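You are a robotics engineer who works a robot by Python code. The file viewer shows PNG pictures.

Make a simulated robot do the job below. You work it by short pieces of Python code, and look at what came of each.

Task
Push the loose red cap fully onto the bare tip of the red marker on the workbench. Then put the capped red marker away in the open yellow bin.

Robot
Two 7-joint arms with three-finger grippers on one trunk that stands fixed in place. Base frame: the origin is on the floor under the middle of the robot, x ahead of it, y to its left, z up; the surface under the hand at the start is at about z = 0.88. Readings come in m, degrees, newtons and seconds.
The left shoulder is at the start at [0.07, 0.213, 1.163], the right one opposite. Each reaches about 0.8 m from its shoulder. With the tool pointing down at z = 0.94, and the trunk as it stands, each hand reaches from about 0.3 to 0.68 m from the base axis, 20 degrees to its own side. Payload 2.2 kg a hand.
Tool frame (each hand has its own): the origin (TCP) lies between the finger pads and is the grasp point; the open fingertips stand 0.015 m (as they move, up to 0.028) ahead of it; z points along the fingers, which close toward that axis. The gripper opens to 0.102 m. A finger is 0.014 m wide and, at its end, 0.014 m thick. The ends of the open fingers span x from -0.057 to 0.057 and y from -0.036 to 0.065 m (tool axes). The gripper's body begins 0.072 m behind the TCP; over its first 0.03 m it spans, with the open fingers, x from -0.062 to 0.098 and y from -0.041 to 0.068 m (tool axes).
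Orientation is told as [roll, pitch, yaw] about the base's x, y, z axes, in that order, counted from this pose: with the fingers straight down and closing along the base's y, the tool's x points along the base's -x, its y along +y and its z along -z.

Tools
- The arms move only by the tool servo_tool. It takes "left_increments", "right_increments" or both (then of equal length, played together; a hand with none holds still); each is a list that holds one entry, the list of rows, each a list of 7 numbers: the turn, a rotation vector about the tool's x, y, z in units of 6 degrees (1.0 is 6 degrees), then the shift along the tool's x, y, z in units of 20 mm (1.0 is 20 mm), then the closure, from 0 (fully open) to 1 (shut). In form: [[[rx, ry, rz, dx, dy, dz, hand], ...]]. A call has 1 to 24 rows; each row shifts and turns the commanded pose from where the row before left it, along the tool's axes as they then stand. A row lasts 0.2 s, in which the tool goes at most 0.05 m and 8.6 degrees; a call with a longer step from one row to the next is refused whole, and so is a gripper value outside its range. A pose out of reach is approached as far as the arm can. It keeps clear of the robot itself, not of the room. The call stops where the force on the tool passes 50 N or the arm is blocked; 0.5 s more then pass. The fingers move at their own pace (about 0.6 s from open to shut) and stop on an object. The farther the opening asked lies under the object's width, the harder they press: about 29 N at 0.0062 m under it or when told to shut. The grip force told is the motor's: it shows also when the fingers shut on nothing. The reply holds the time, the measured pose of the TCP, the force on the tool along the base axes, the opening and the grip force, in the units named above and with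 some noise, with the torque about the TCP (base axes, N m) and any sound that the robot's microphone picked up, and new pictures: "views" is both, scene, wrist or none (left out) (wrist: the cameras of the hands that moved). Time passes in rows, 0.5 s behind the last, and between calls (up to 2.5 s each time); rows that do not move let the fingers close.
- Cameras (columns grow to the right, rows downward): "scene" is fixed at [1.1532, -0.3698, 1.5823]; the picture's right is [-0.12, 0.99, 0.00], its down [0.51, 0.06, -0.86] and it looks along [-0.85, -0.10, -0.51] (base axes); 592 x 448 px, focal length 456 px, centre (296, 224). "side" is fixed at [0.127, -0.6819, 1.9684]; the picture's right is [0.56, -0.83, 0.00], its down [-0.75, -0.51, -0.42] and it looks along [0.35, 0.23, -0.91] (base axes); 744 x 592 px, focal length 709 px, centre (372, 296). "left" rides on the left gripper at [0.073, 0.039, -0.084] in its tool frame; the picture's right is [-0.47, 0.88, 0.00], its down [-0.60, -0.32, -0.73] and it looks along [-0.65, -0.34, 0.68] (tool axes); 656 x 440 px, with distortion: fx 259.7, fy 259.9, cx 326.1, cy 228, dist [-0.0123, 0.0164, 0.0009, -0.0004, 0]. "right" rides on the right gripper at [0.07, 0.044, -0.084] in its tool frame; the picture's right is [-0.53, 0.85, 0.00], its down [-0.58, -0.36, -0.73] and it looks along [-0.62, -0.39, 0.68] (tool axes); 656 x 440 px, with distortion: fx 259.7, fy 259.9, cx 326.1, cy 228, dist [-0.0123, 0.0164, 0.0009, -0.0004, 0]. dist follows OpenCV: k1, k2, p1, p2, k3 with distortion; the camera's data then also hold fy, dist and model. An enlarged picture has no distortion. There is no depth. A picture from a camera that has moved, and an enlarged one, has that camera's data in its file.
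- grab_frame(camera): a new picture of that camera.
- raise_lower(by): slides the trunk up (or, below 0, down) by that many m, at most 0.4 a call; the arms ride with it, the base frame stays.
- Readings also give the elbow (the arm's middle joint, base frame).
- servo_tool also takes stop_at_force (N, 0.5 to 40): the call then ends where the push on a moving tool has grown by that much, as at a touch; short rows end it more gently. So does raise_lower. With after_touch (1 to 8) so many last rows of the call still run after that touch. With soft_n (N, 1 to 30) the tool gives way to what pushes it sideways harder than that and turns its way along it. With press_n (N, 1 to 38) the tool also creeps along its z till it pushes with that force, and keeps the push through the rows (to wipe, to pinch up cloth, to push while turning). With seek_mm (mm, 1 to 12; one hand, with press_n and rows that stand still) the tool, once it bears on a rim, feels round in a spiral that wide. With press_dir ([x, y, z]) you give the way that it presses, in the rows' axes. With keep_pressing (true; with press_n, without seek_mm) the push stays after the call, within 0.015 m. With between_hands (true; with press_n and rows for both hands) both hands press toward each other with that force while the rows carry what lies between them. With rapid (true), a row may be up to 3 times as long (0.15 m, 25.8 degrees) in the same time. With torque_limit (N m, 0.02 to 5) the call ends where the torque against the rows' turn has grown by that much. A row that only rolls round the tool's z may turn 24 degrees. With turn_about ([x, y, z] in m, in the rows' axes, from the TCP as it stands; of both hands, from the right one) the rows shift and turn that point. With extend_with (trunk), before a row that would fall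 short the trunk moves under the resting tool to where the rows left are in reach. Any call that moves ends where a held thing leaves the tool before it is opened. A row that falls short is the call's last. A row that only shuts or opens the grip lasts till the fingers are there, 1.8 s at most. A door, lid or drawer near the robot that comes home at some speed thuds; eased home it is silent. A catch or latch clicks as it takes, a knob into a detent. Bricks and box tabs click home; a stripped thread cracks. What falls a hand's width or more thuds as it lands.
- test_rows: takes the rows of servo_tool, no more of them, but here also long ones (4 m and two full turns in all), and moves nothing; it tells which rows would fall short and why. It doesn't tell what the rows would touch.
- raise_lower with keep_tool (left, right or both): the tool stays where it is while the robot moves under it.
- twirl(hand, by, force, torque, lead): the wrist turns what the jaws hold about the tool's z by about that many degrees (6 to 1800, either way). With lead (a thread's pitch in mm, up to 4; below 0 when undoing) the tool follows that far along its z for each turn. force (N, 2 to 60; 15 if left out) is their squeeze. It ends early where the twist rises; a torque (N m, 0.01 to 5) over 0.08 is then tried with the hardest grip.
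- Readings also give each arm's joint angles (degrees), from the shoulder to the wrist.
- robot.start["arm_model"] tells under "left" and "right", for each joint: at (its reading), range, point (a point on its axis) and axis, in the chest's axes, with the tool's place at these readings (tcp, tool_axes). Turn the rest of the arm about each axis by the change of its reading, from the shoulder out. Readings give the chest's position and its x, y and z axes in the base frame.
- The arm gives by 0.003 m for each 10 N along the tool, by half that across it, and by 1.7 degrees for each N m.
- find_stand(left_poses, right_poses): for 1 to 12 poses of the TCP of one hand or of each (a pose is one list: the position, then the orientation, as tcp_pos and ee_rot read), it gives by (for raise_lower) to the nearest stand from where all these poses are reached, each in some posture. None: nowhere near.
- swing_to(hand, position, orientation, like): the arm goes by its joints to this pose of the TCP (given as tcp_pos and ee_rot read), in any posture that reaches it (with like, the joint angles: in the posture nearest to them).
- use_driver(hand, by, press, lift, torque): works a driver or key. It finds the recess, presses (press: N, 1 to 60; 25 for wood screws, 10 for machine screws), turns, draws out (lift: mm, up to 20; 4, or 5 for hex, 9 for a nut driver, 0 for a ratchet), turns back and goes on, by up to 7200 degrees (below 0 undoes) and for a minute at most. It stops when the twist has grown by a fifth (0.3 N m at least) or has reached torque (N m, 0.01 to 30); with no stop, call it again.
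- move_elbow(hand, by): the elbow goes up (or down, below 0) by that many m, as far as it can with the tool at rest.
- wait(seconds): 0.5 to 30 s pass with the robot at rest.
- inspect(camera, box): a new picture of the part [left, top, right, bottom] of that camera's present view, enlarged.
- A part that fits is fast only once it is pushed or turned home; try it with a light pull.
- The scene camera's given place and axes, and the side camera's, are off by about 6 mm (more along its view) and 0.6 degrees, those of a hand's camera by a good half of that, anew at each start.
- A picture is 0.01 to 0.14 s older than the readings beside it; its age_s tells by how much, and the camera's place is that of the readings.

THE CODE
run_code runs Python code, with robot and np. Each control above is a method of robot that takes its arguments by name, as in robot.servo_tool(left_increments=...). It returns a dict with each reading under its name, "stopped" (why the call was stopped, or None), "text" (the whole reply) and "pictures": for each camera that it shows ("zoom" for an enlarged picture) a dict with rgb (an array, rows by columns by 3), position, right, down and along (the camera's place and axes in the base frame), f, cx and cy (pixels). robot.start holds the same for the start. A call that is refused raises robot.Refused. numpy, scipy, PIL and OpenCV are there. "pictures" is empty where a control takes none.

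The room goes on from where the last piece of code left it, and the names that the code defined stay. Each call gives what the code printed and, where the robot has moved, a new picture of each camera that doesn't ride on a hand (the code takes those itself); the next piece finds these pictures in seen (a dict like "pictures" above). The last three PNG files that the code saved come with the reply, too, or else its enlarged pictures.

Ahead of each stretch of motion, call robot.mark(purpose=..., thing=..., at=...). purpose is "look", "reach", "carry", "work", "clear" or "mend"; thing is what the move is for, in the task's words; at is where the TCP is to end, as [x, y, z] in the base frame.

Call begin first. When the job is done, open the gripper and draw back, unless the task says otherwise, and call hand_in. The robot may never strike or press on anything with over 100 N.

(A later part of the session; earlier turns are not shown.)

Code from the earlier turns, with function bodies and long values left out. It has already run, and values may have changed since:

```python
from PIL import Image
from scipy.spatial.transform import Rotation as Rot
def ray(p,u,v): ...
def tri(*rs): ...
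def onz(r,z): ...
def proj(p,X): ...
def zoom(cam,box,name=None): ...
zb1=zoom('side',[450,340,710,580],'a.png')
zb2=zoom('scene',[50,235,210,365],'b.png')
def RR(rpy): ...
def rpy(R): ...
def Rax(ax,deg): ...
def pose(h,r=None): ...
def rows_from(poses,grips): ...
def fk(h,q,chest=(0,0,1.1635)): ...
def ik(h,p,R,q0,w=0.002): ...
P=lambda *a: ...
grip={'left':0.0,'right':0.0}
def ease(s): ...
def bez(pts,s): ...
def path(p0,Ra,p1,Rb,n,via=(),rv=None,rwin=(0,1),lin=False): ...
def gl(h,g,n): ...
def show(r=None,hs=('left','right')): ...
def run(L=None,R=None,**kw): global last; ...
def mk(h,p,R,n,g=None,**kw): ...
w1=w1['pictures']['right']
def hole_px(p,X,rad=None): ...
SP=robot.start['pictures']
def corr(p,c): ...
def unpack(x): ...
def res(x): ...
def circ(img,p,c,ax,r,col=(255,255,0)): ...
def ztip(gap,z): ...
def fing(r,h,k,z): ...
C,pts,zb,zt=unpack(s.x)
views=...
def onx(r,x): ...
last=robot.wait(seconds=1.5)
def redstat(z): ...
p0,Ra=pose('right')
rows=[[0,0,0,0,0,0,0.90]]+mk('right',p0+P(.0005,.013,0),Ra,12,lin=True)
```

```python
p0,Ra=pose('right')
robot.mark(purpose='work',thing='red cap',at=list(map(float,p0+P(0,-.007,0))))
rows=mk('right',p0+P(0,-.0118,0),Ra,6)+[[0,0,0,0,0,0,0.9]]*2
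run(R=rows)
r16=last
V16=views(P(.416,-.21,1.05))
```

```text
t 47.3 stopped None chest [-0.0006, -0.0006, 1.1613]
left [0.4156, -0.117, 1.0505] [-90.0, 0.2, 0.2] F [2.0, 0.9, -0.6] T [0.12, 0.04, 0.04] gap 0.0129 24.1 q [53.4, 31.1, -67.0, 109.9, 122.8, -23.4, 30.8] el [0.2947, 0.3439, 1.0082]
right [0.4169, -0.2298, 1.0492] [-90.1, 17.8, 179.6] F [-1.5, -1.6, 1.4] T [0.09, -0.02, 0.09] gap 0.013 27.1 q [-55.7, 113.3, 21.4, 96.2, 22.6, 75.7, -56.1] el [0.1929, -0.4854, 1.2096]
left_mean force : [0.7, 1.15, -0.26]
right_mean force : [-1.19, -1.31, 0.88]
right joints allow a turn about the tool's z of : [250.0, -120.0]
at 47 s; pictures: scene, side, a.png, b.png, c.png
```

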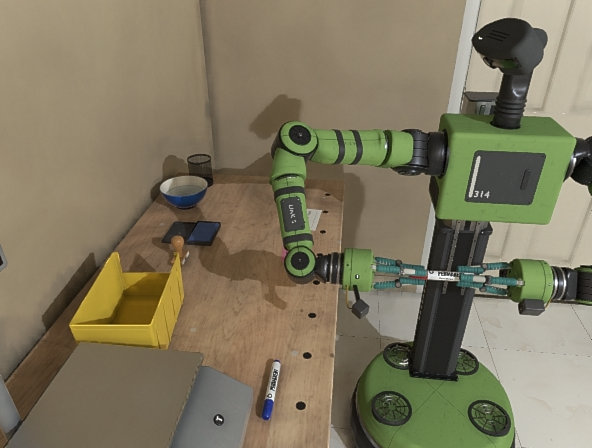

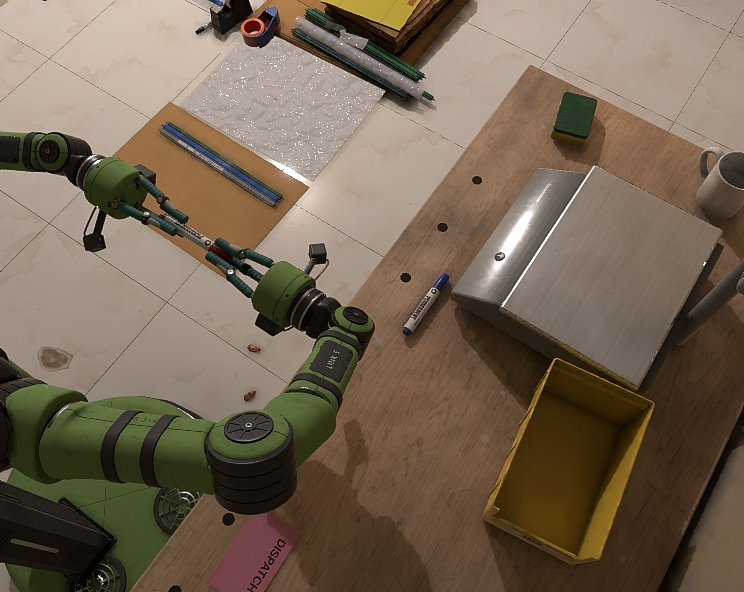

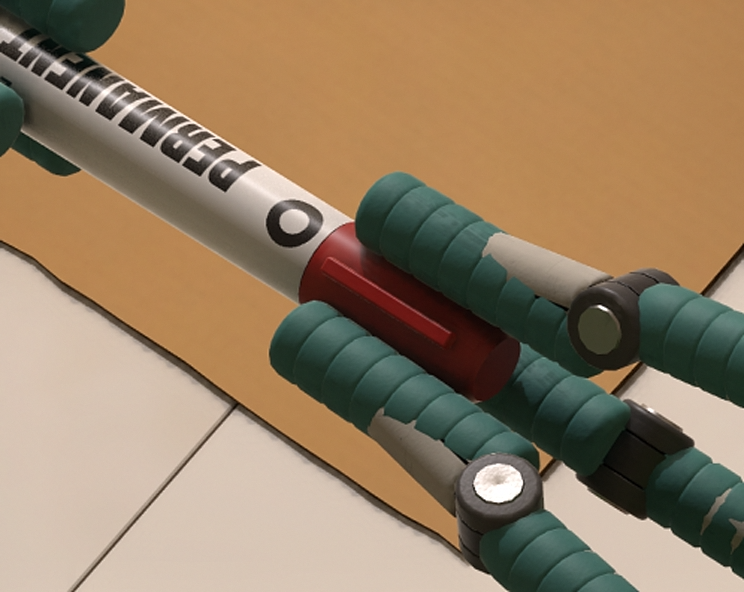

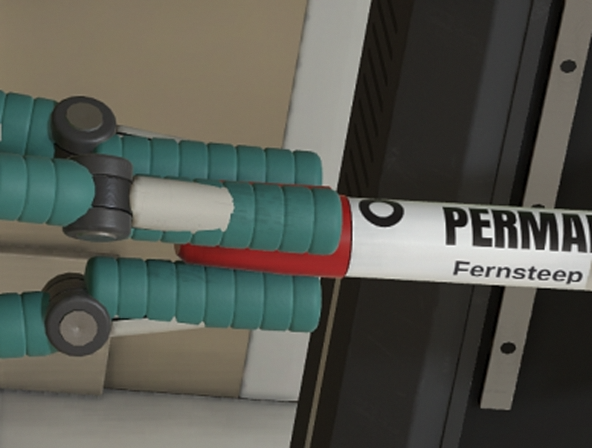

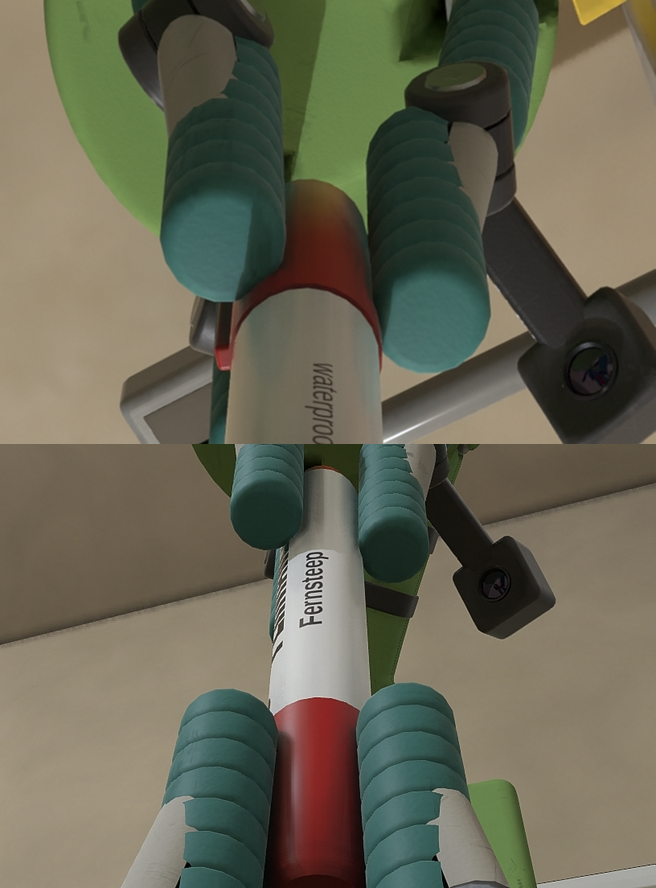

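```python
p0,Ra=pose('right')
rows=mk('right',p0+P(-.0005,-.0035,.0003),Ra,2,lin=True)+[[0,0,0,0,0,0,0.9]]*3
run(R=rows)
r17=last
V17=views(P(.416,-.21,1.05))
zg1=zoom('side',[200,215,380,360],'a.png')
zg2=zoom('scene',[285,230,435,335],'b.png')
Image.fromarray(V17[0]['rgb']).save('c.png')
```

```text
t 48.4 stopped None chest [-0.0005, -0.0006, 1.1613]
left [0.4156, -0.1179, 1.0509] [-90.1, 0.2, 0.1] F [1.5, -3.8, 0.6] T [0.05, 0.04, 0.06] gap 0.0129 23.4 q [53.4, 30.8, -67.1, 109.8, 122.7, -23.2, 30.7] el [0.2958, 0.3453, 1.0066]
right [0.4173, -0.2326, 1.05] [-90.0, 17.8, 179.7] F [-2.1, 4.0, 1.4] T [0.07, -0.01, 0.14] gap 0.013 26.8 q [-55.5, 113.2, 21.4, 95.9, 22.4, 76.1, -55.9] el [0.1905, -0.4856, 1.2123]
left_mean force : [1.68, -3.73, -0.3]
right_mean force : [-1.89, 3.32, 1.1]
right joints allow a turn about the tool's z of : [250.0, -120.0]
at 48 s; pictures: scene, side, a.png, b.png, c.png
```

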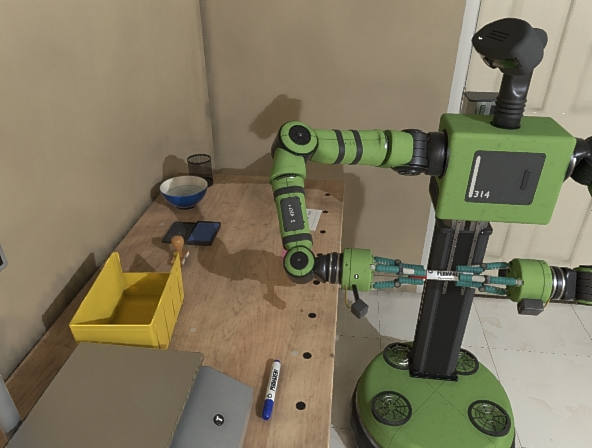

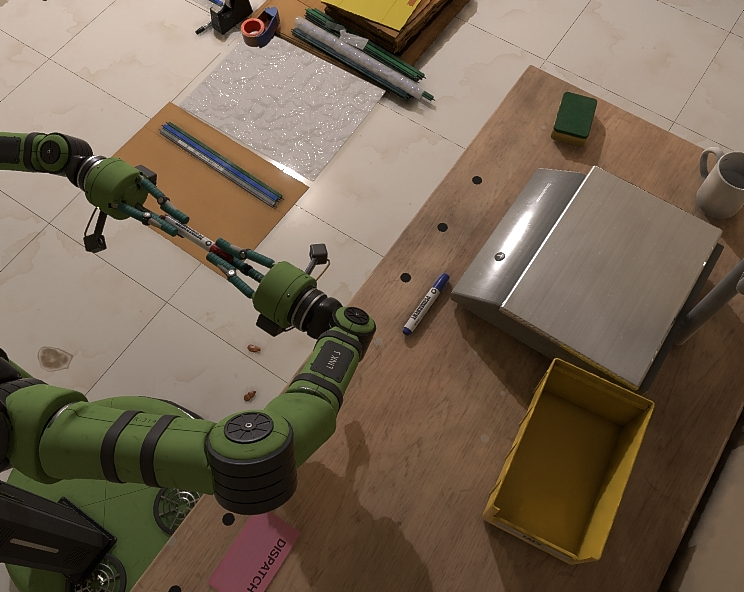

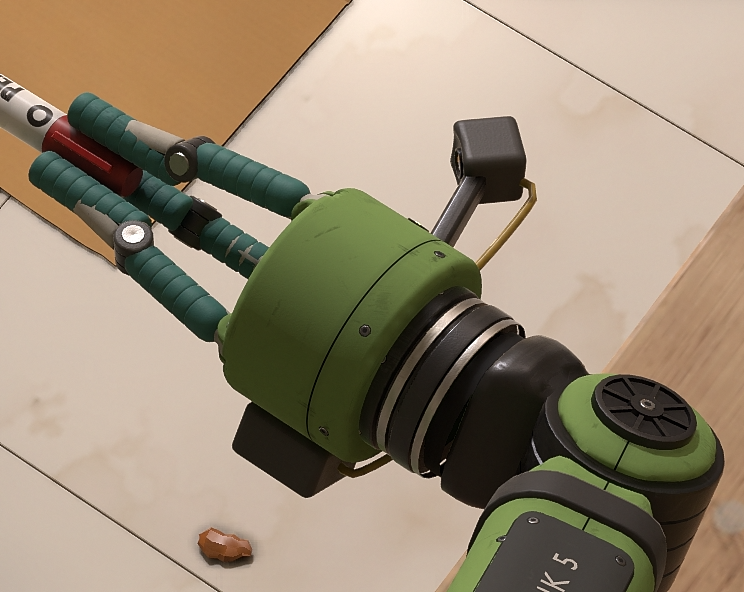

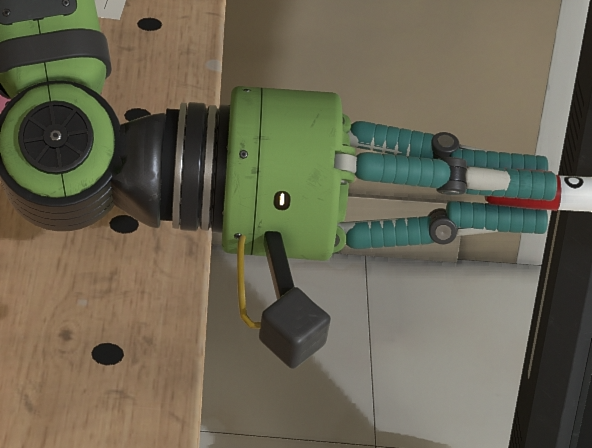

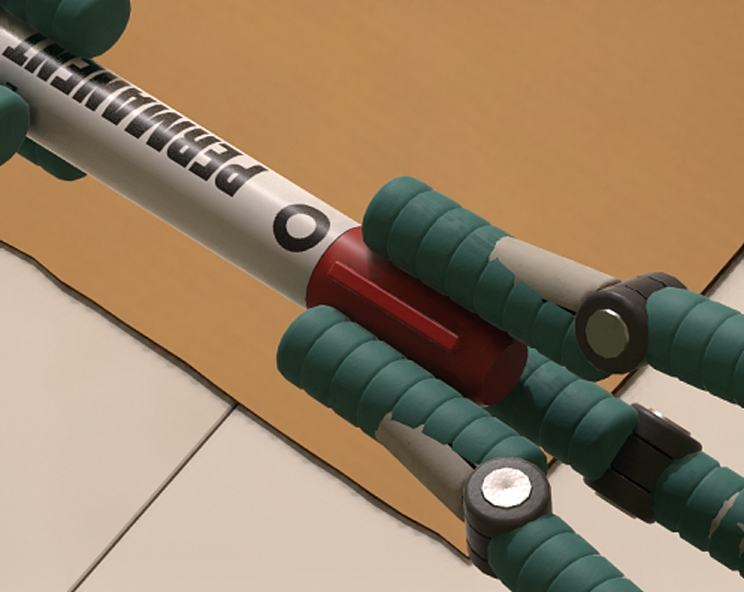

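```python
B1,B2=corr(zb1,C['side']),corr(zb2,C['scene'])
bc={}
for n,pa,pb in [('bn',(311,45),(371,311)),('bf',(555,154),(89,309)),('fn',(159,413),(464,61)),('ff',(420,541),(239,61)),('fln',(173,418),(449,61)),('floor',(364,528),(276,208))]:
    bc[n],e=tri(ray(B1,*pa),ray(B2,*pb));print(n,bc[n],e)
e1=(bc['bn']+bc['bf']-bc['fn']-bc['ff'])*P(1,1,0);e1/=np.linalg.norm(e1);e2=np.cross([0,0,1],e1)
O=(bc['fn']+bc['ff'])/2;O[2]=zb
MB=np.array([e1,e2,[0,0,1]])
tb=lambda X:(np.array(X)-O)@MB.T
print(O,e1,[tb(bc[k]) for k in bc])
o,d=ray(B2,350,129);X=o+d*((O-o)@e1)/(d@e1);print('lip',tb(X))
print('stamp base',onz(ray(B2,466,92),zb+.005),'knob',[onz(ray(B2,460,22),z) for z in(.93,.95)])
print('knob tri',tri(ray(B2,460,22),ray(corr(w1,C['right']),125,353),ray(corr(SP['right'],C['right']),41,111)))
boxes=[(P(-.004,.070,0),P(.238,.079,.125)),(P(-.004,-.079,0),P(.238,-.070,.125)),(P(.225,-.079,0),P(.238,.079,.125)),(P(-.006,-.079,0),P(.003,.079,.072)),(P(-.004,.062,0),P(.003,.079,.125)),(P(-.004,-.079,0),P(.003,-.062,.125))]
def spheres(gap):
    S=[]
    for k in(90,210,330):
        u=P(np.cos(np.radians(k)),np.sin(np.radians(k)),0);d=(gap+.014)/2
        for z in np.linspace(.023,-.015,5):S.append([*(u*d+P(0,0,z)),.008])
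        for t in np.linspace(0,1,6):S.append([*(u*((d+.009)*(1-t)+.03*t)+P(0,0,-.02-.052*t)),.010])
    for z in(-.078,-.095,-.11,-.128):
        for k in range(0,360,20):S.append([.036*np.cos(np.radians(k)),.036*np.sin(np.radians(k)),z,.007])
    for z in(-.095,-.12):
        for k in(140,160):S.append([.057*np.cos(np.radians(k)),.057*np.sin(np.radians(k)),z,.011])
    S+=[[.078,.049,-.093,.023],[.055,.035,-.11,.015],[0,0,-.15,.033],[0,0,-.18,.035],[0,0,-.2135,.05]]
    return np.array(S)
SG=spheres(.028)
def clear(p,R,S=SG):
    X=tb(p+S[:,:3]@R.T);m=1
    for lo,hi in boxes:
        q=np.maximum(lo-X,X-hi);dd=np.linalg.norm(np.maximum(q,0),axis=1)+np.minimum(q.max(1),0)-S[:,3];m=min(m,dd.min())
    return m
def place(s_,w_,phi,beta,yaw,Lm=.125):
    R=Rax([0,0,1],phi)@Rax([0,-1,0],90-beta)@RR([0,0,yaw-phi])
    T=O+e1*s_+e2*w_+P(0,0,.010)
    return T-R[:,2]*Lm,R
for Lm in(.125,.10):
  for beta in(30,34,38,42,46):
    best=[]
    for s_ in np.arange(.125,.21,.015):
      for w_ in(-.055,-.045,-.035,-.025):
        for phi in range(-32,-7,3):
          for yaw in range(100,260,15):
            p,R=place(s_,w_,phi,beta,yaw,Lm)
            rch=np.linalg.norm(p-R[:,2]*.2135-P(.07,-.2133,1.161))
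            if rch<.572: best.append((round(clear(p,R),4),round(s_,3),w_,phi,yaw,round(rch,3)))
    print(Lm,beta,[tuple(map(float,b)) for b in sorted(best)[-3:]])
```

```text
bn [ 0.5664 -0.6981  1.0045] [0.0008, 0.0008]
bf [ 0.5845 -0.8427  1.0069] [0.0004, 0.0004]
fn [ 0.3371 -0.7282  1.0043] [0.0012, 0.0012]
ff [ 0.3565 -0.8713  1.0062] [0.001, 0.001]
fln [ 0.3391 -0.7365  1.0051] [0.0003, 0.0003]
floor [ 0.3704 -0.8629  0.8966] [0.0018, 0.0018]
[ 0.3468 -0.7998  0.8813] [0.9919 0.1274 0.    ] [array([0.2308, 0.0729, 0.1232]), array([ 0.2303, -0.0729,  0.1256]), array([-0.0005,  0.0722,  0.123 ]), array([ 0.0005, -0.0722,  0.1249]), array([0.0005, 0.0638, 0.1238]), array([ 0.0154, -0.0656,  0.0153])]
lip [ 0.     -0.0091  0.0694]
stamp base [ 0.2115 -0.785   0.8863] knob [array([ 0.1822, -0.794 ,  0.93  ]), array([ 0.2118, -0.7809,  0.95  ])]
knob tri (array([ 0.2002, -0.7866,  0.9409]), [0.0011, 0.0017, 0.0009])
0.125 30 [(-0.0016, 0.155, -0.055, -17.0, 160.0, 0.567), (-0.0009, 0.155, -0.055, -17.0, 145.0, 0.567), (-0.0004, 0.155, -0.045, -14.0, 145.0, 0.57)]
0.125 34 [(0.0022, 0.155, -0.055, -17.0, 160.0, 0.571), (0.0037, 0.14, -0.045, -14.0, 145.0, 0.571), (0.0058, 0.14, -0.055, -17.0, 145.0, 0.568)]
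0.125 38 [(0.0055, 0.125, -0.035, -14.0, 145.0, 0.564), (0.0072, 0.125, -0.025, -11.0, 145.0, 0.566), (0.0095, 0.125, -0.055, -17.0, 145.0, 0.571)]
0.125 42 [(0.011, 0.17, -0.055, -23.0, 250.0, 0.568), (0.011, 0.185, -0.055, -23.0, 190.0, 0.572), (0.011, 0.185, -0.055, -23.0, 250.0, 0.572)]
0.125 46 [(0.0152, 0.14, -0.055, -23.0, 250.0, 0.571), (0.0155, 0.14, -0.055, -23.0, 175.0, 0.571), (0.0155, 0.14, -0.055, -23.0, 235.0, 0.571)]
0.1 30 [(-0.0057, 0.14, -0.035, -14.0, 145.0, 0.571), (-0.0055, 0.14, -0.055, -20.0, 145.0, 0.568), (-0.0046, 0.14, -0.045, -17.0, 145.0, 0.569)]
0.1 34 [(-0.0026, 0.14, -0.055, -20.0, 175.0, 0.571), (-0.0023, 0.125, -0.045, -17.0, 145.0, 0.57), (-0.0001, 0.125, -0.055, -20.0, 145.0, 0.568)]
0.1 38 [(-0.0003, 0.125, -0.055, -23.0, 175.0, 0.564), (-0.0003, 0.125, -0.055, -23.0, 235.0, 0.564), (0.0002, 0.125, -0.055, -23.0, 160.0, 0.564)]
0.1 42 [(0.0052, 0.125, -0.055, -23.0, 130.0, 0.571), (0.0052, 0.125, -0.055, -23.0, 190.0, 0.571), (0.0052, 0.125, -0.055, -23.0, 250.0, 0.571)]
0.1 46 [(0.0085, 0.14, -0.055, -29.0, 250.0, 0.569), (0.0086, 0.14, -0.055, -29.0, 160.0, 0.569), (0.0086, 0.14, -0.055, -29.0, 220.0, 0.569)]
at 48 s; pictures: none, as the robot has not moved
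```

```python
p0,Ra=pose('right')
robot.mark(purpose='work',thing='red cap',at=list(map(float,p0+P(-.0005,.0015,0))))
rows=mk('right',p0+P(-.0008,.003,.0003),Ra,2,lin=True)+[[0,0,0,0,0,0,0.867]]
run(R=rows)
zq0=zoom('right',[250,90,410,300],'a.png')
if last['right_grasp_force']>4:
    robot.mark(purpose='clear',thing='red marker',at=list(map(float,pose('left')[0])))
    run(L=[[0,0,0,0,0,0,0.78]])
    zq1=zoom('right',[250,90,410,300],'b.png')
    u,v=proj(SP['scene'],P(.416,-.18,1.05));zq2=zoom('scene',[u-50,v-38,u+50,v+38],'c.png')
```

```text
t 49.2 stopped None chest [-0.0005, -0.0005, 1.1613]
left [0.4159, -0.1166, 1.0511] [-90.1, 0.0, 0.0] F [1.0, 1.2, 0.1] T [0.03, 0.02, -0.02] gap 0.0129 23.3 q [53.3, 31.0, -66.8, 109.8, 123.0, -23.7, 30.5] el [0.2928, 0.3435, 1.007]
right [0.4166, -0.2303, 1.0486] [-90.0, 17.9, 179.3] F [-0.2, -0.9, 1.3] T [-0.01, -0.04, 0.05] gap 0.0136 7.1 q [-55.1, 112.8, 21.2, 96.7, 22.4, 75.2, -55.9] el [0.1882, -0.4856, 1.2121]
right joints allow a turn about the tool's z of : [250.0, -120.0]
t 49.7 stopped None chest [-0.0005, -0.0006, 1.1613]
left [0.4158, -0.1165, 1.0512] [-90.1, 0.0, -0.1] F [0.5, -0.4, 0.9] T [0.0, 0.01, -0.05] gap 0.0207 0.2 q [53.3, 31.0, -66.8, 109.8, 123.0, -23.7, 30.5] el [0.2928, 0.3435, 1.007]
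right [0.4165, -0.2298, 1.0486] [-90.0, 17.8, 179.2] F [-0.1, 0.1, 0.2] T [-0.02, -0.01, 0.0] gap 0.0136 7.2 q [-55.0, 112.7, 21.1, 96.9, 22.4, 74.9, -55.9] el [0.1882, -0.4856, 1.2121]
left_mean force : [0.17, 0.01, -0.52]
right_mean force : [0.02, -0.56, 0.03]
left joints allow a turn about the tool's z of : [210.0, -170.0]
at 50 s; pictures: scene, side, a.png, b.png, c.png
```

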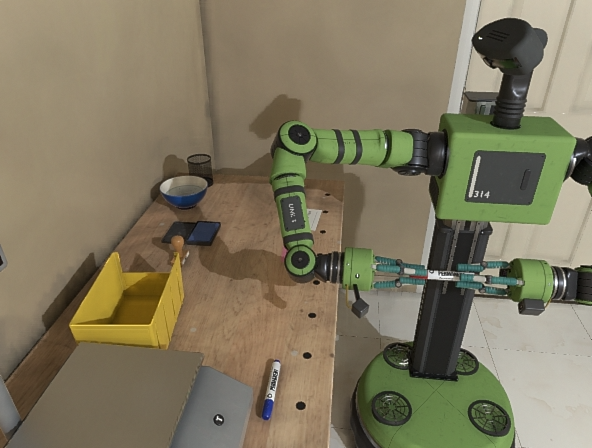

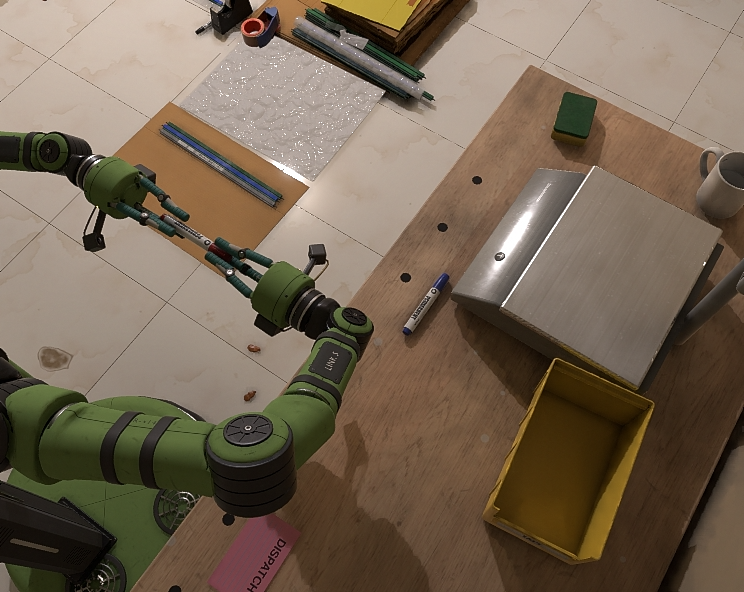

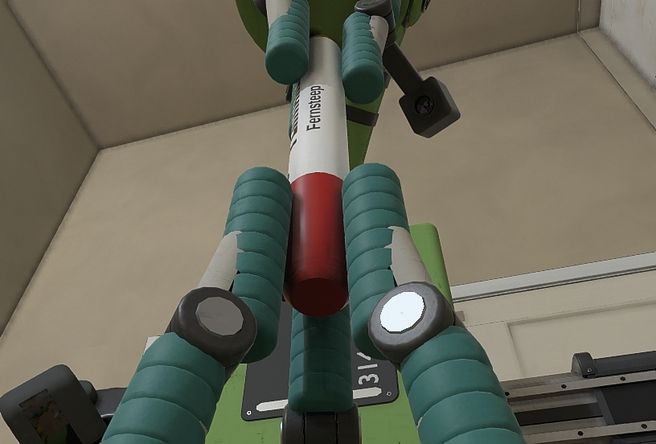

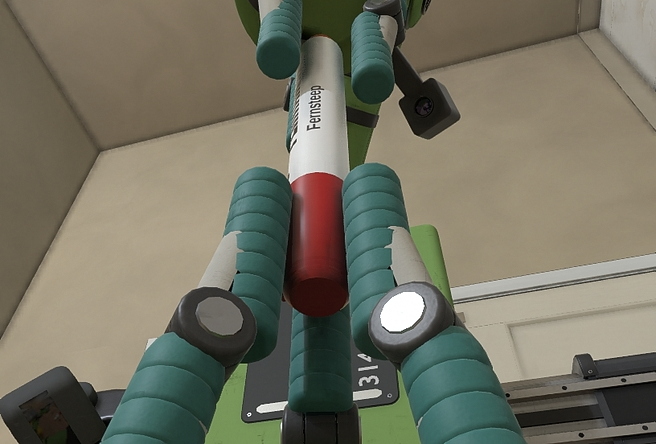

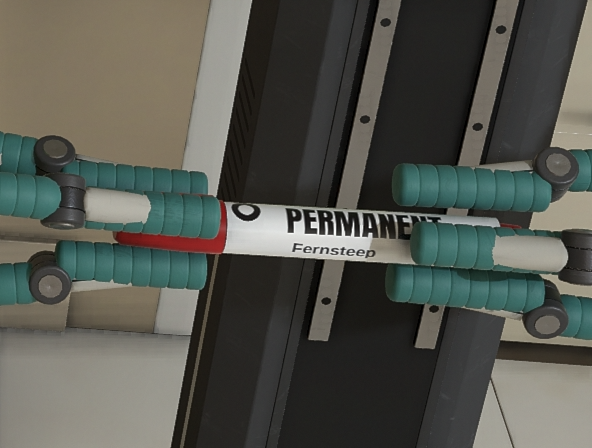

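```python
pF,RF=place(.17,-.052,-22,43,190)
print(pF,rpy(RF),clear(pF,RF),np.linalg.norm(pF-RF[:,2]*.2135-P(.07,-.2133,1.161)))
pre=pF-RF[:,2]*.05+P(0,0,.055)
p0,Ra=pose('right');n=24
ps=path(p0,Ra,pre,RF,n,via=[p0+P(0,-.13,0),P(.40,-.52,1.07),P(.39,-.64,1.20),pre+P(-.01,.005,.10)],rwin=(.2,.95))
SM=np.vstack([spheres(.014),[[0,0,z,.009] for z in np.linspace(0,.12,9)]])
print([round(clear(p,R,SM),3) for p,R in ps])
print(np.array([p+R[:,2]*.125 for p,R in ps])[::2])
Rr=rows_from(ps,[grip['right']]*n)
Lr=[[0,0,0,0,0,0,float(g)] for g in np.r_[np.linspace(.70,0,8),np.zeros(n-8)]]
t=robot.test_rows(left_increments=[Lr],right_increments=[Rr]);print(t['text'])
t2=robot.test_rows(right_increments=[rows_from(ps[::2]+[(pF,RF)],[grip['right']]*n)]);print(t2['text'])
print(max(np.linalg.norm(r[:3])*6 for r in Rr),max(np.linalg.norm(r[3:6])*.02 for r in Rr))
```

```text
[ 0.4373 -0.7955  0.9765] [  29.6082   38.3324 -159.5031] 0.01185845320913104 0.5702927608192061
[np.float64(0.219), np.float64(0.216), np.float64(0.207), np.float64(0.192), np.float64(0.171), np.float64(0.147), np.float64(0.125), np.float64(0.107), np.float64(0.099), np.float64(0.106), np.float64(0.126), np.float64(0.121), np.float64(0.123), np.float64(0.134), np.float64(0.121), np.float64(0.085), np.float64(0.048), np.float64(0.025), np.float64(0.025), np.float64(0.042), np.float64(0.06), np.float64(0.046), np.float64(0.035), np.float64(0.029), np.float64(0.029)]
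[[ 0.4182 -0.1048  1.0486]
 [ 0.4182 -0.1177  1.0487]
 [ 0.4174 -0.1543  1.0501]
 [ 0.4187 -0.2118  1.0476]
 [ 0.4235 -0.2878  1.0434]
 [ 0.4302 -0.3781  1.0452]
 [ 0.4394 -0.4769  1.0506]
 [ 0.4505 -0.5759  1.0527]
 [ 0.4623 -0.6654  1.0448]
 [ 0.4731 -0.7362  1.0266]
 [ 0.4815 -0.7836  1.0044]
 [ 0.4866 -0.8097  0.9875]
 [ 0.4881 -0.816   0.9804]]
right hand would fall short: row 12, 13, 14, 15, 16 (row 12: joint 6 at its end (1 is at the shoulder); short by 0.017 m and 3.0 degrees; another posture of the arm reaches the last pose; with extend_with the robot looks for a place from which the rows are in reach)
right hand would fall short: row 6, 7, 8, 9, 10 (row 6: joint 6 at its end (1 is at the shoulder); short by 0.023 m and 3.0 degrees; another posture of the arm reaches the last pose; with extend_with the robot looks for a place from which the rows are in reach)
7.745410951986845 0.04357261118019512
at 50 s; pictures: scene, side
```

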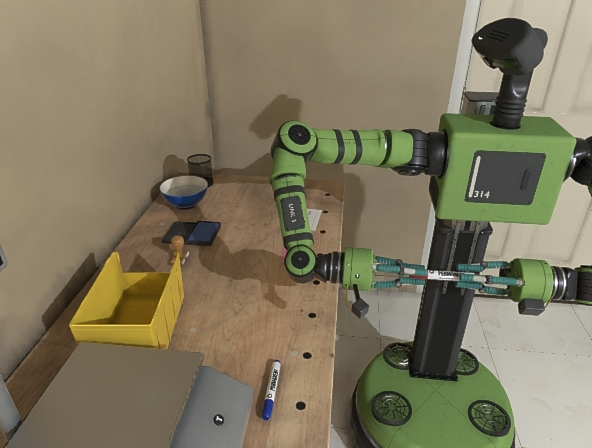

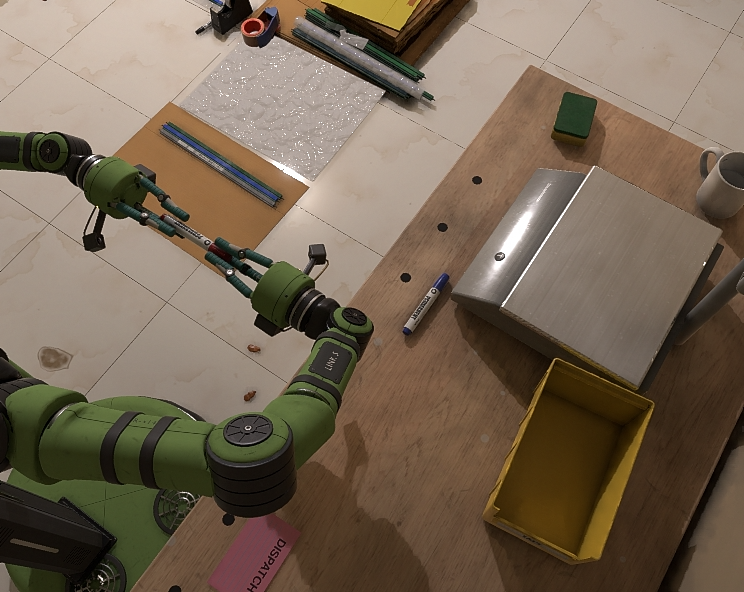

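```python
rv=Rot.from_matrix(RF@Ra.T).as_rotvec();print(np.degrees(np.linalg.norm(rv)))
w=np.r_[0,0,0,0,.4,.8,np.ones(10),.9,.7,.5,.3,.1,0,0,0];uu=np.r_[0,np.cumsum(w)/w.sum()]
ctrl=[p0,p0+P(0,-.13,0),P(.41,-.39,1.06),P(.39,-.56,1.22),pre+P(-.01,.005,.12),pre]
ps=[(bez(ctrl,ease(i/n)),Rot.from_rotvec(rv*uu[i]).as_matrix()@Ra) for i in range(n+1)]
print(np.array([clear(p,R,SM) for p,R in ps]))
print(np.array([p+R[:,2]*.125 for p,R in ps])[::2])
print(np.array([np.linalg.norm(p-R[:,2]*.2135-P(.07,-.2133,1.161)) for p,R in ps]))
Rr=rows_from(ps,[grip['right']]*n)
t=robot.test_rows(left_increments=[Lr],right_increments=[Rr]);print(t['text'])
t2=robot.test_rows(right_increments=[rows_from(ps[::2]+[(pF,RF)],[grip['right']]*n)]);print(t2['text'])
print(max(np.linalg.norm(r[:3])*6 for r in Rr),max(np.linalg.norm(r[3:6])*.02 for r in Rr))
```

```text
111.67730585439874
[0.2194 0.2162 0.2073 0.1938 0.1771 0.1618 0.1533 0.1548 0.1641 0.1796
 0.1982 0.1926 0.186  0.1834 0.1478 0.0963 0.0555 0.041  0.0503 0.0671
 0.0454 0.0337 0.0301 0.0289 0.0287]
[[ 0.4182 -0.1048  1.0486]
 [ 0.4182 -0.1172  1.0487]
 [ 0.4179 -0.1484  1.0497]
 [ 0.4248 -0.192   1.0366]
 [ 0.437  -0.2528  1.023 ]
 [ 0.448  -0.3343  1.0254]
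 [ 0.4576 -0.4373  1.0393]
 [ 0.4664 -0.554   1.0531]
 [ 0.4746 -0.6682  1.0563]
 [ 0.4807 -0.7557  1.0444]
 [ 0.4847 -0.802   1.019 ]
 [ 0.4872 -0.8147  0.9918]
 [ 0.4881 -0.816   0.9804]]
[0.4284 0.4302 0.4352 0.4429 0.4527 0.4581 0.4586 0.4568 0.4567 0.4592
 0.4653 0.4753 0.4884 0.503  0.5168 0.5276 0.5334 0.5359 0.538  0.5395
 0.5411 0.5436 0.5457 0.5461 0.546 ]
every row is in reach
every row is in reach
8.151628164554658 0.04488622923839834
at 50 s; pictures: scene, side
```

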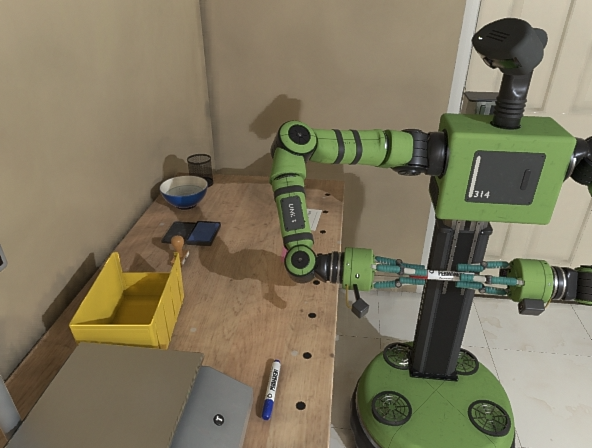

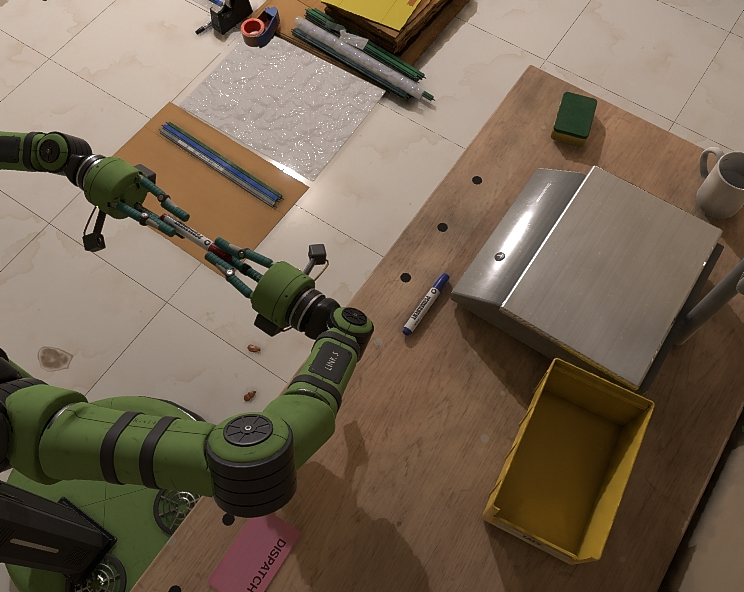

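```python
robot.mark(purpose='carry',thing='capped red marker',at=list(map(float,pF)))
run(L=Lr,R=Rr)
r18=last
print(pose('right')[0]-pre)
w18=robot.grab_frame(camera='right')['pictures']['right'];Image.fromarray(w18['rgb']).save('a.png')
zd18=zoom('side',[450,340,710,580],'b.png')
zs18=zoom('scene',[50,205,230,355],'c.png')
```

```text
t 55.1 stopped None chest [0.0004, -0.0014, 1.1616]
left [0.4162, -0.1164, 1.0511] [-90.1, 0.0, -0.1] F [0.1, 1.0, -1.0] T [0.05, -0.04, -0.02] gap 0.1001 0.0 q [52.9, 30.9, -66.5, 109.6, 123.1, -24.0, 30.1] el [0.2948, 0.3444, 1.0076]
right [0.4045, -0.784, 1.0662] [29.7, 38.5, -159.2] F [0.2, 0.8, 0.1] T [0.01, -0.02, -0.04] gap 0.0136 7.6 q [-12.7, 84.1, 39.3, 50.2, -92.5, 63.0, -58.0] el [0.0925, -0.5147, 1.1449]
left joints allow a turn about the tool's z of : [210.0, -170.0]
right joints allow a turn about the tool's z of : [230.0, -110.0]
[ 0.0012 -0.0022  0.0006]
at 55 s; pictures: scene, side, a.png, b.png, c.png
```

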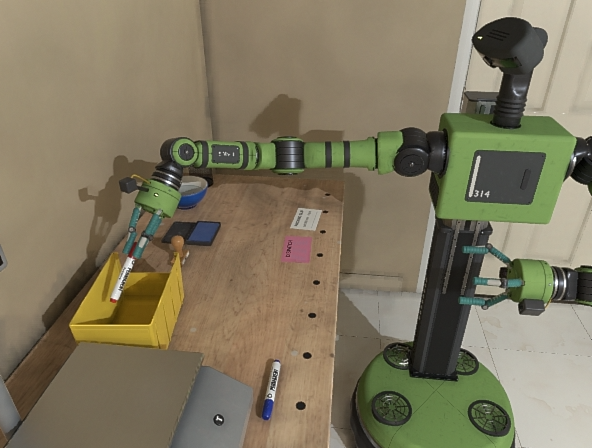

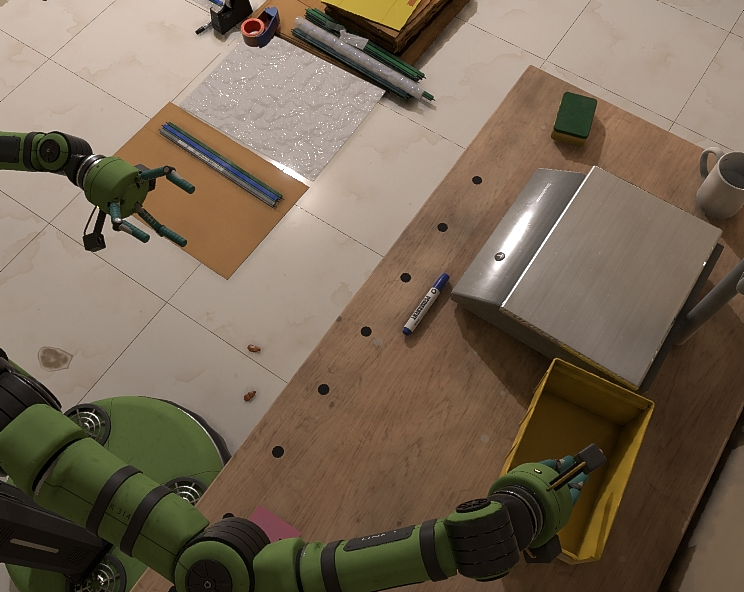

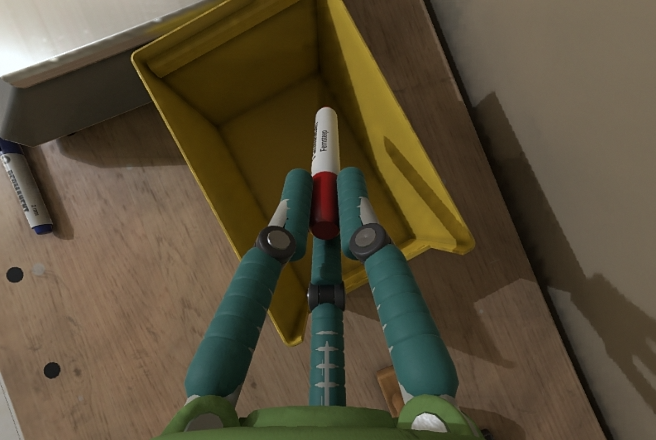

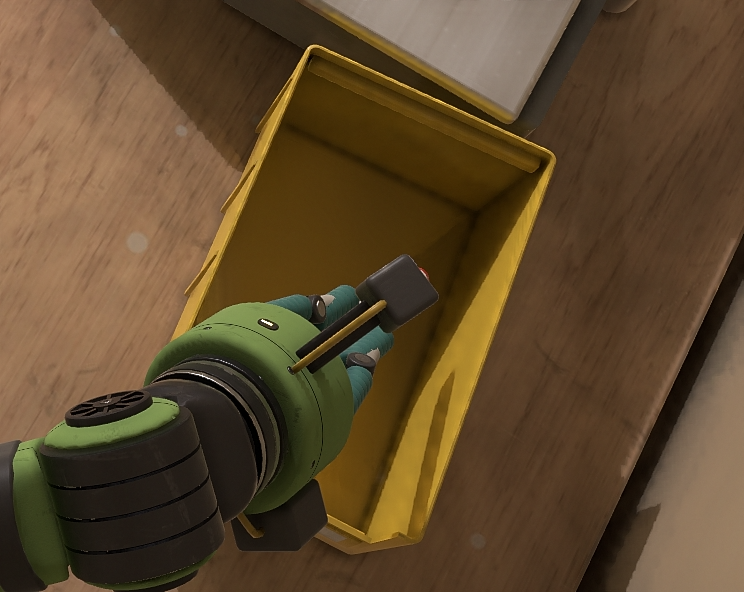

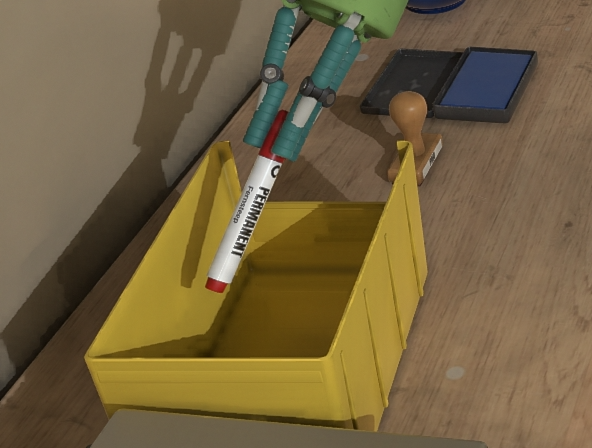

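```python
W=corr(w18,C['right'])
for k,uv in(('bn',(132,56)),('fn',(289,344)),('ff',(474,248))):print(k,tb(onz(ray(W,*uv),bc[k][2])),tb(bc[k]))
X,e=tri(ray(W,319,73),ray(B1,476,212));print('floor back far',tb(X),e)
X,e=tri(ray(W,415,236),ray(B1,364,528),ray(B2,276,208));print('floor front far',tb(X),e)
for z in(.004,.01,.015):print(z,tb(onz(ray(W,319,73),zb+z)),tb(onz(ray(W,219,125),zb+z)),tb(onz(ray(W,415,236),zb+z)))
p,R=pose('right');T=p+R[:,2]*.125
print(proj(corr(zs18,C['scene']),T),proj(corr(zd18,C['side']),T),proj(W,T))
```

```text
bn [0.2273 0.0709 0.1232] [0.2308 0.0729 0.1232]
fn [-0.0002  0.0719  0.123 ] [-0.0005  0.0722  0.123 ]
ff [-0.0033 -0.0702  0.1249] [ 0.0005 -0.0722  0.1249]
floor back far [ 0.2427 -0.0778 -0.0376] [0.0011, 0.0011]
floor front far [ 0.0105 -0.0672  0.0151] [0.0072, 0.0054, 0.0037]
0.004 [ 0.2194 -0.068   0.004 ] [0.2234 0.0625 0.004 ] [ 0.0014 -0.0727  0.004 ]
0.01 [ 0.2161 -0.0664  0.01  ] [0.22   0.0614 0.01  ] [ 0.0025 -0.071   0.01  ]
0.015 [ 0.2133 -0.0651  0.015 ] [0.2172 0.0605 0.015 ] [ 0.0034 -0.0696  0.015 ]
[207.5943 290.3652] [425.6217 278.7923] [328.1093 107.0392]
at 55 s; pictures: none, as the robot has not moved
```

```python
p0,Ra=pose('right')
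ps=path(p0,Ra,pF,RF,9,via=[P(pF[0]-.008,pF[1]+.004,1.015)])
print(np.array([clear(p,R,SM) for p,R in ps]))
robot.mark(purpose='carry',thing='capped red marker',at=list(map(float,pF)))
run(R=rows_from(ps,[grip['right']]*9),stop_at_force=2.5)
r19=last
print(pose('right')[0]-pF,clear(*pose('right')),clear(*pose('right'),spheres(.034)))
w19=robot.grab_frame(camera='right')['pictures']['right'];Image.fromarray(w19['rgb']).save('a.png')
zd19=zoom('side',[450,340,710,580],'b.png')
zs19=zoom('scene',[50,205,230,355],'c.png')
```

```text
[0.0266 0.0259 0.024  0.0214 0.0187 0.016  0.0138 0.0122 0.0112 0.0108]
t 59.6 stopped None chest [0.0004, -0.0014, 1.1616]
left [0.4162, -0.1164, 1.0512] [-90.1, 0.0, -0.1] F [0.7, 0.7, -0.3] T [0.01, 0.03, 0.03] gap 0.1001 0.1 q [52.9, 30.9, -66.5, 109.6, 123.1, -24.0, 30.1] el [0.2948, 0.3444, 1.0076]
right [0.4368, -0.7943, 0.9766] [29.4, 38.5, -159.6] F [0.2, 0.0, -0.2] T [-0.01, -0.02, 0.0] gap 0.0136 7.0 q [-57.4, 100.0, 25.5, 35.9, -25.3, 38.5, -81.0] el [0.136, -0.5078, 1.1753]
right joints allow a turn about the tool's z of : [280.0, -90.0]
[-0.0005  0.0012  0.0001] 0.010909530075690194 0.010909530075690194
at 60 s; pictures: scene, side, a.png, b.png, c.png
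```

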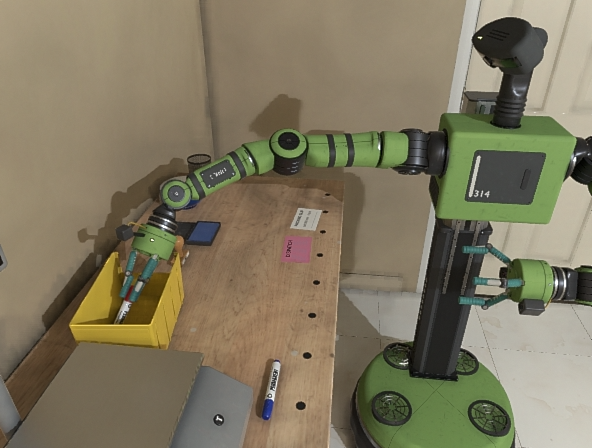

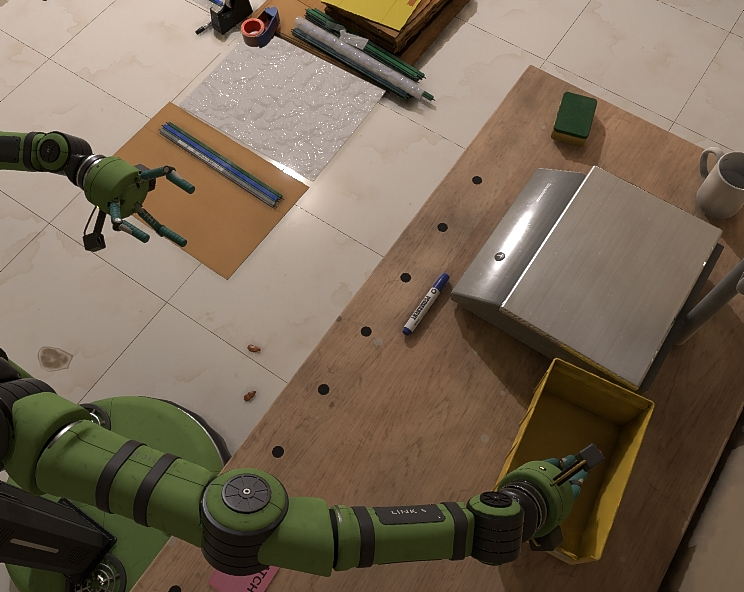

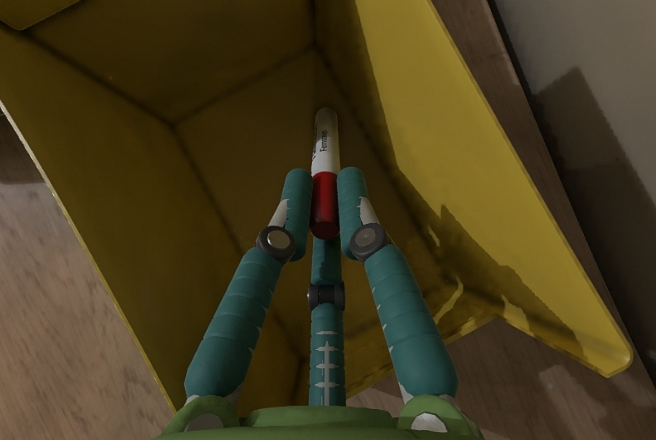

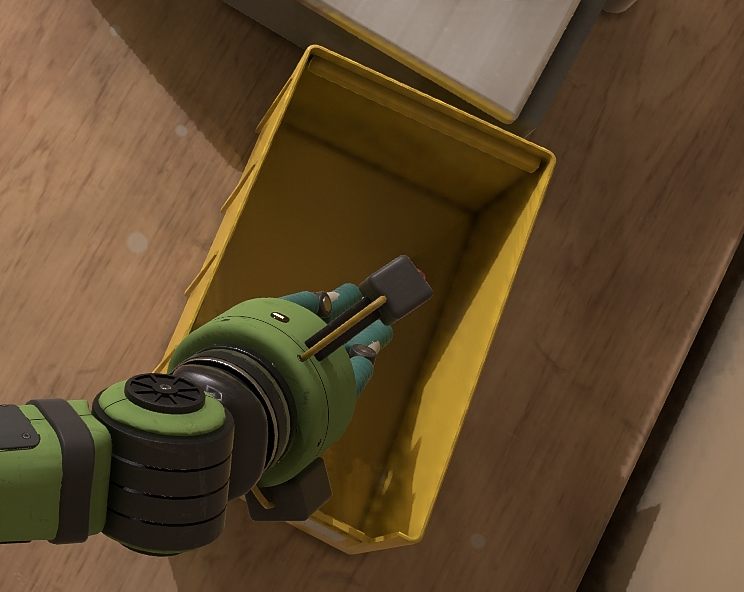

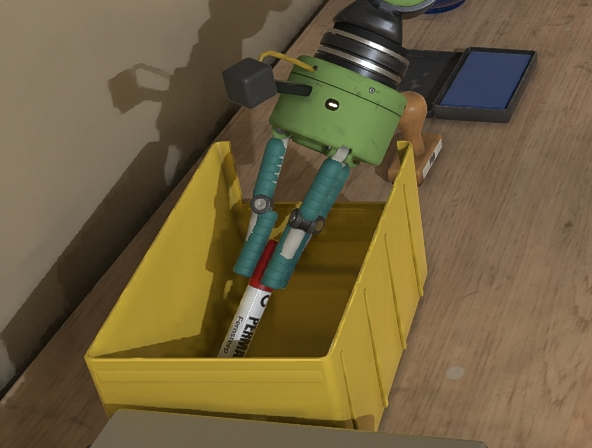

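```python
W2=corr(w19,C['right'])
for ua,ub in(((219,125),(172,125)),((319,73),(316,47))):
    X,e=tri(ray(W,*ua),ray(W2,*ub));print(tb(X),e)
robot.mark(purpose='clear',thing='capped red marker',at=list(map(float,pose('right')[0])))
run(R=[[0,0,0,0,0,0,g] for g in(.83,.79,.75,.70,.66)])
w20=robot.grab_frame(camera='right')['pictures']['right'];Image.fromarray(w20['rgb']).save('a.png')
zs20=zoom('scene',[50,205,230,355],'c.png')
```

```text
[0.2156 0.0605 0.0165] [0.0007, 0.0007]
[ 0.2174 -0.0672  0.0075] [0.0001, 0.0001]
t 60.9 stopped None chest [0.0003, -0.0013, 1.1616]
left [0.4161, -0.1164, 1.0512] [-90.1, 0.0, -0.1] F [0.0, 0.1, 0.3] T [0.01, 0.02, 0.01] gap 0.1001 0.1 q [52.9, 30.9, -66.5, 109.6, 123.1, -24.0, 30.1] el [0.2948, 0.3444, 1.0076]
right [0.437, -0.7942, 0.9766] [29.5, 38.4, -159.7] F [0.2, 0.6, -0.7] T [0.0, -0.01, -0.04] gap 0.0326 0.0 q [-57.6, 100.0, 25.5, 35.9, -25.2, 38.5, -81.0] el [0.136, -0.5078, 1.1753]
left_mean force : [0.21, -0.11, 0.19]
right_mean force : [-0.15, -0.08, 0.03]
right joints allow a turn about the tool's z of : [280.0, -90.0]
at 61 s; pictures: scene, side, a.png, c.png
```

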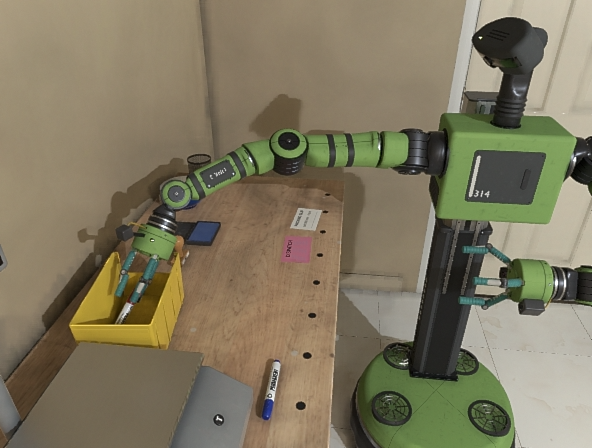

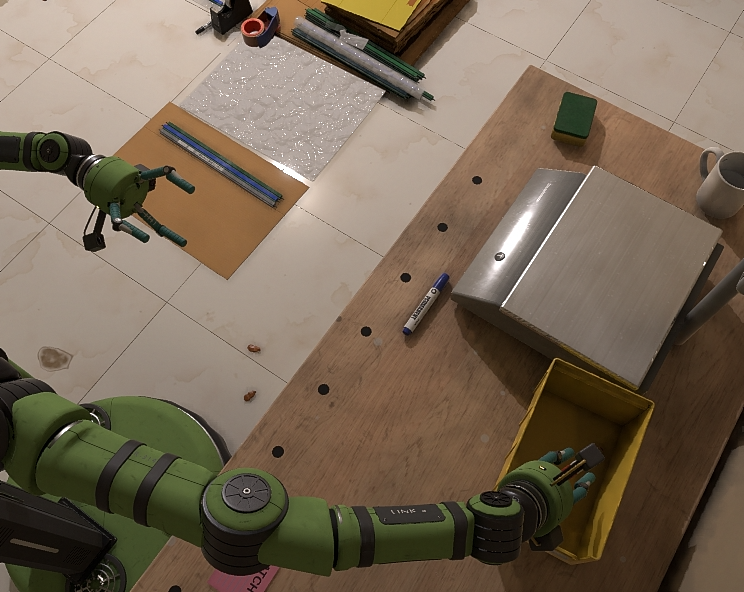

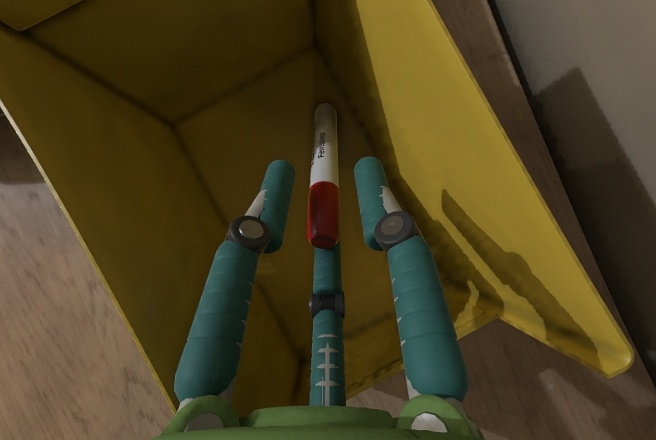

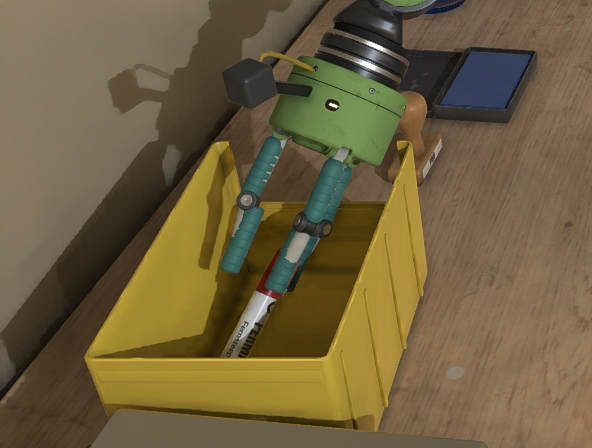

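```python
p0,Ra=pose('right');n=15
pe=P(.345,-.665,1.135)
ps=path(p0,Ra,pe,Ra,n,via=[p0-Ra[:,2]*.04,p0-Ra[:,2]*.09,P(.36,-.775,1.14)])
gs=np.r_[np.full(10,.66),np.linspace(.66,0,6)[1:]]
cl_=np.array([clear(p,R,spheres(.1*(1-g))) for (p,R),g in zip(ps[1:],gs)]);print(cl_)
Rr=rows_from(ps,gs);t=robot.test_rows(right_increments=[Rr]);print(t['text'])
if cl_.min()>0.009 and 'every row is in reach' in t['text']:
    robot.mark(purpose='clear',thing='capped red marker',at=list(map(float,pe)))
    run(R=Rr)
    w21=robot.grab_frame(camera='right')['pictures']['right'];Image.fromarray(w21['rgb']).save('a.png')
    zd21=zoom('side',[450,340,710,580],'b.png')
    zs21=zoom('scene',[50,205,230,355],'c.png')
```

```text
[0.0105 0.0109 0.0136 0.0162 0.0209 0.0235 0.0285 0.0417 0.0499 0.0622
 0.07   0.0758 0.082  0.087  0.0879]
every row is in reach
t 64.4 stopped None chest [0.0003, -0.0013, 1.1616]
left [0.4159, -0.1166, 1.0512] [-90.1, 0.0, -0.1] F [0.3, -0.7, -0.2] T [-0.01, 0.01, 0.01] gap 0.1001 0.1 q [52.9, 30.9, -66.6, 109.6, 123.1, -24.0, 30.1] el [0.2948, 0.3444, 1.0076]
right [0.3449, -0.6656, 1.1347] [29.7, 38.2, -159.7] F [0.3, -0.2, -0.1] T [-0.02, -0.04, 0.0] gap 0.0998 0.1 q [-22.8, 67.3, 75.9, 96.1, -113.3, 93.0, -34.0] el [0.0439, -0.4998, 1.0764]
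right joints allow a turn about the tool's z of : [220.0, -140.0]
at 64 s; pictures: scene, side, a.png, b.png, c.png
```

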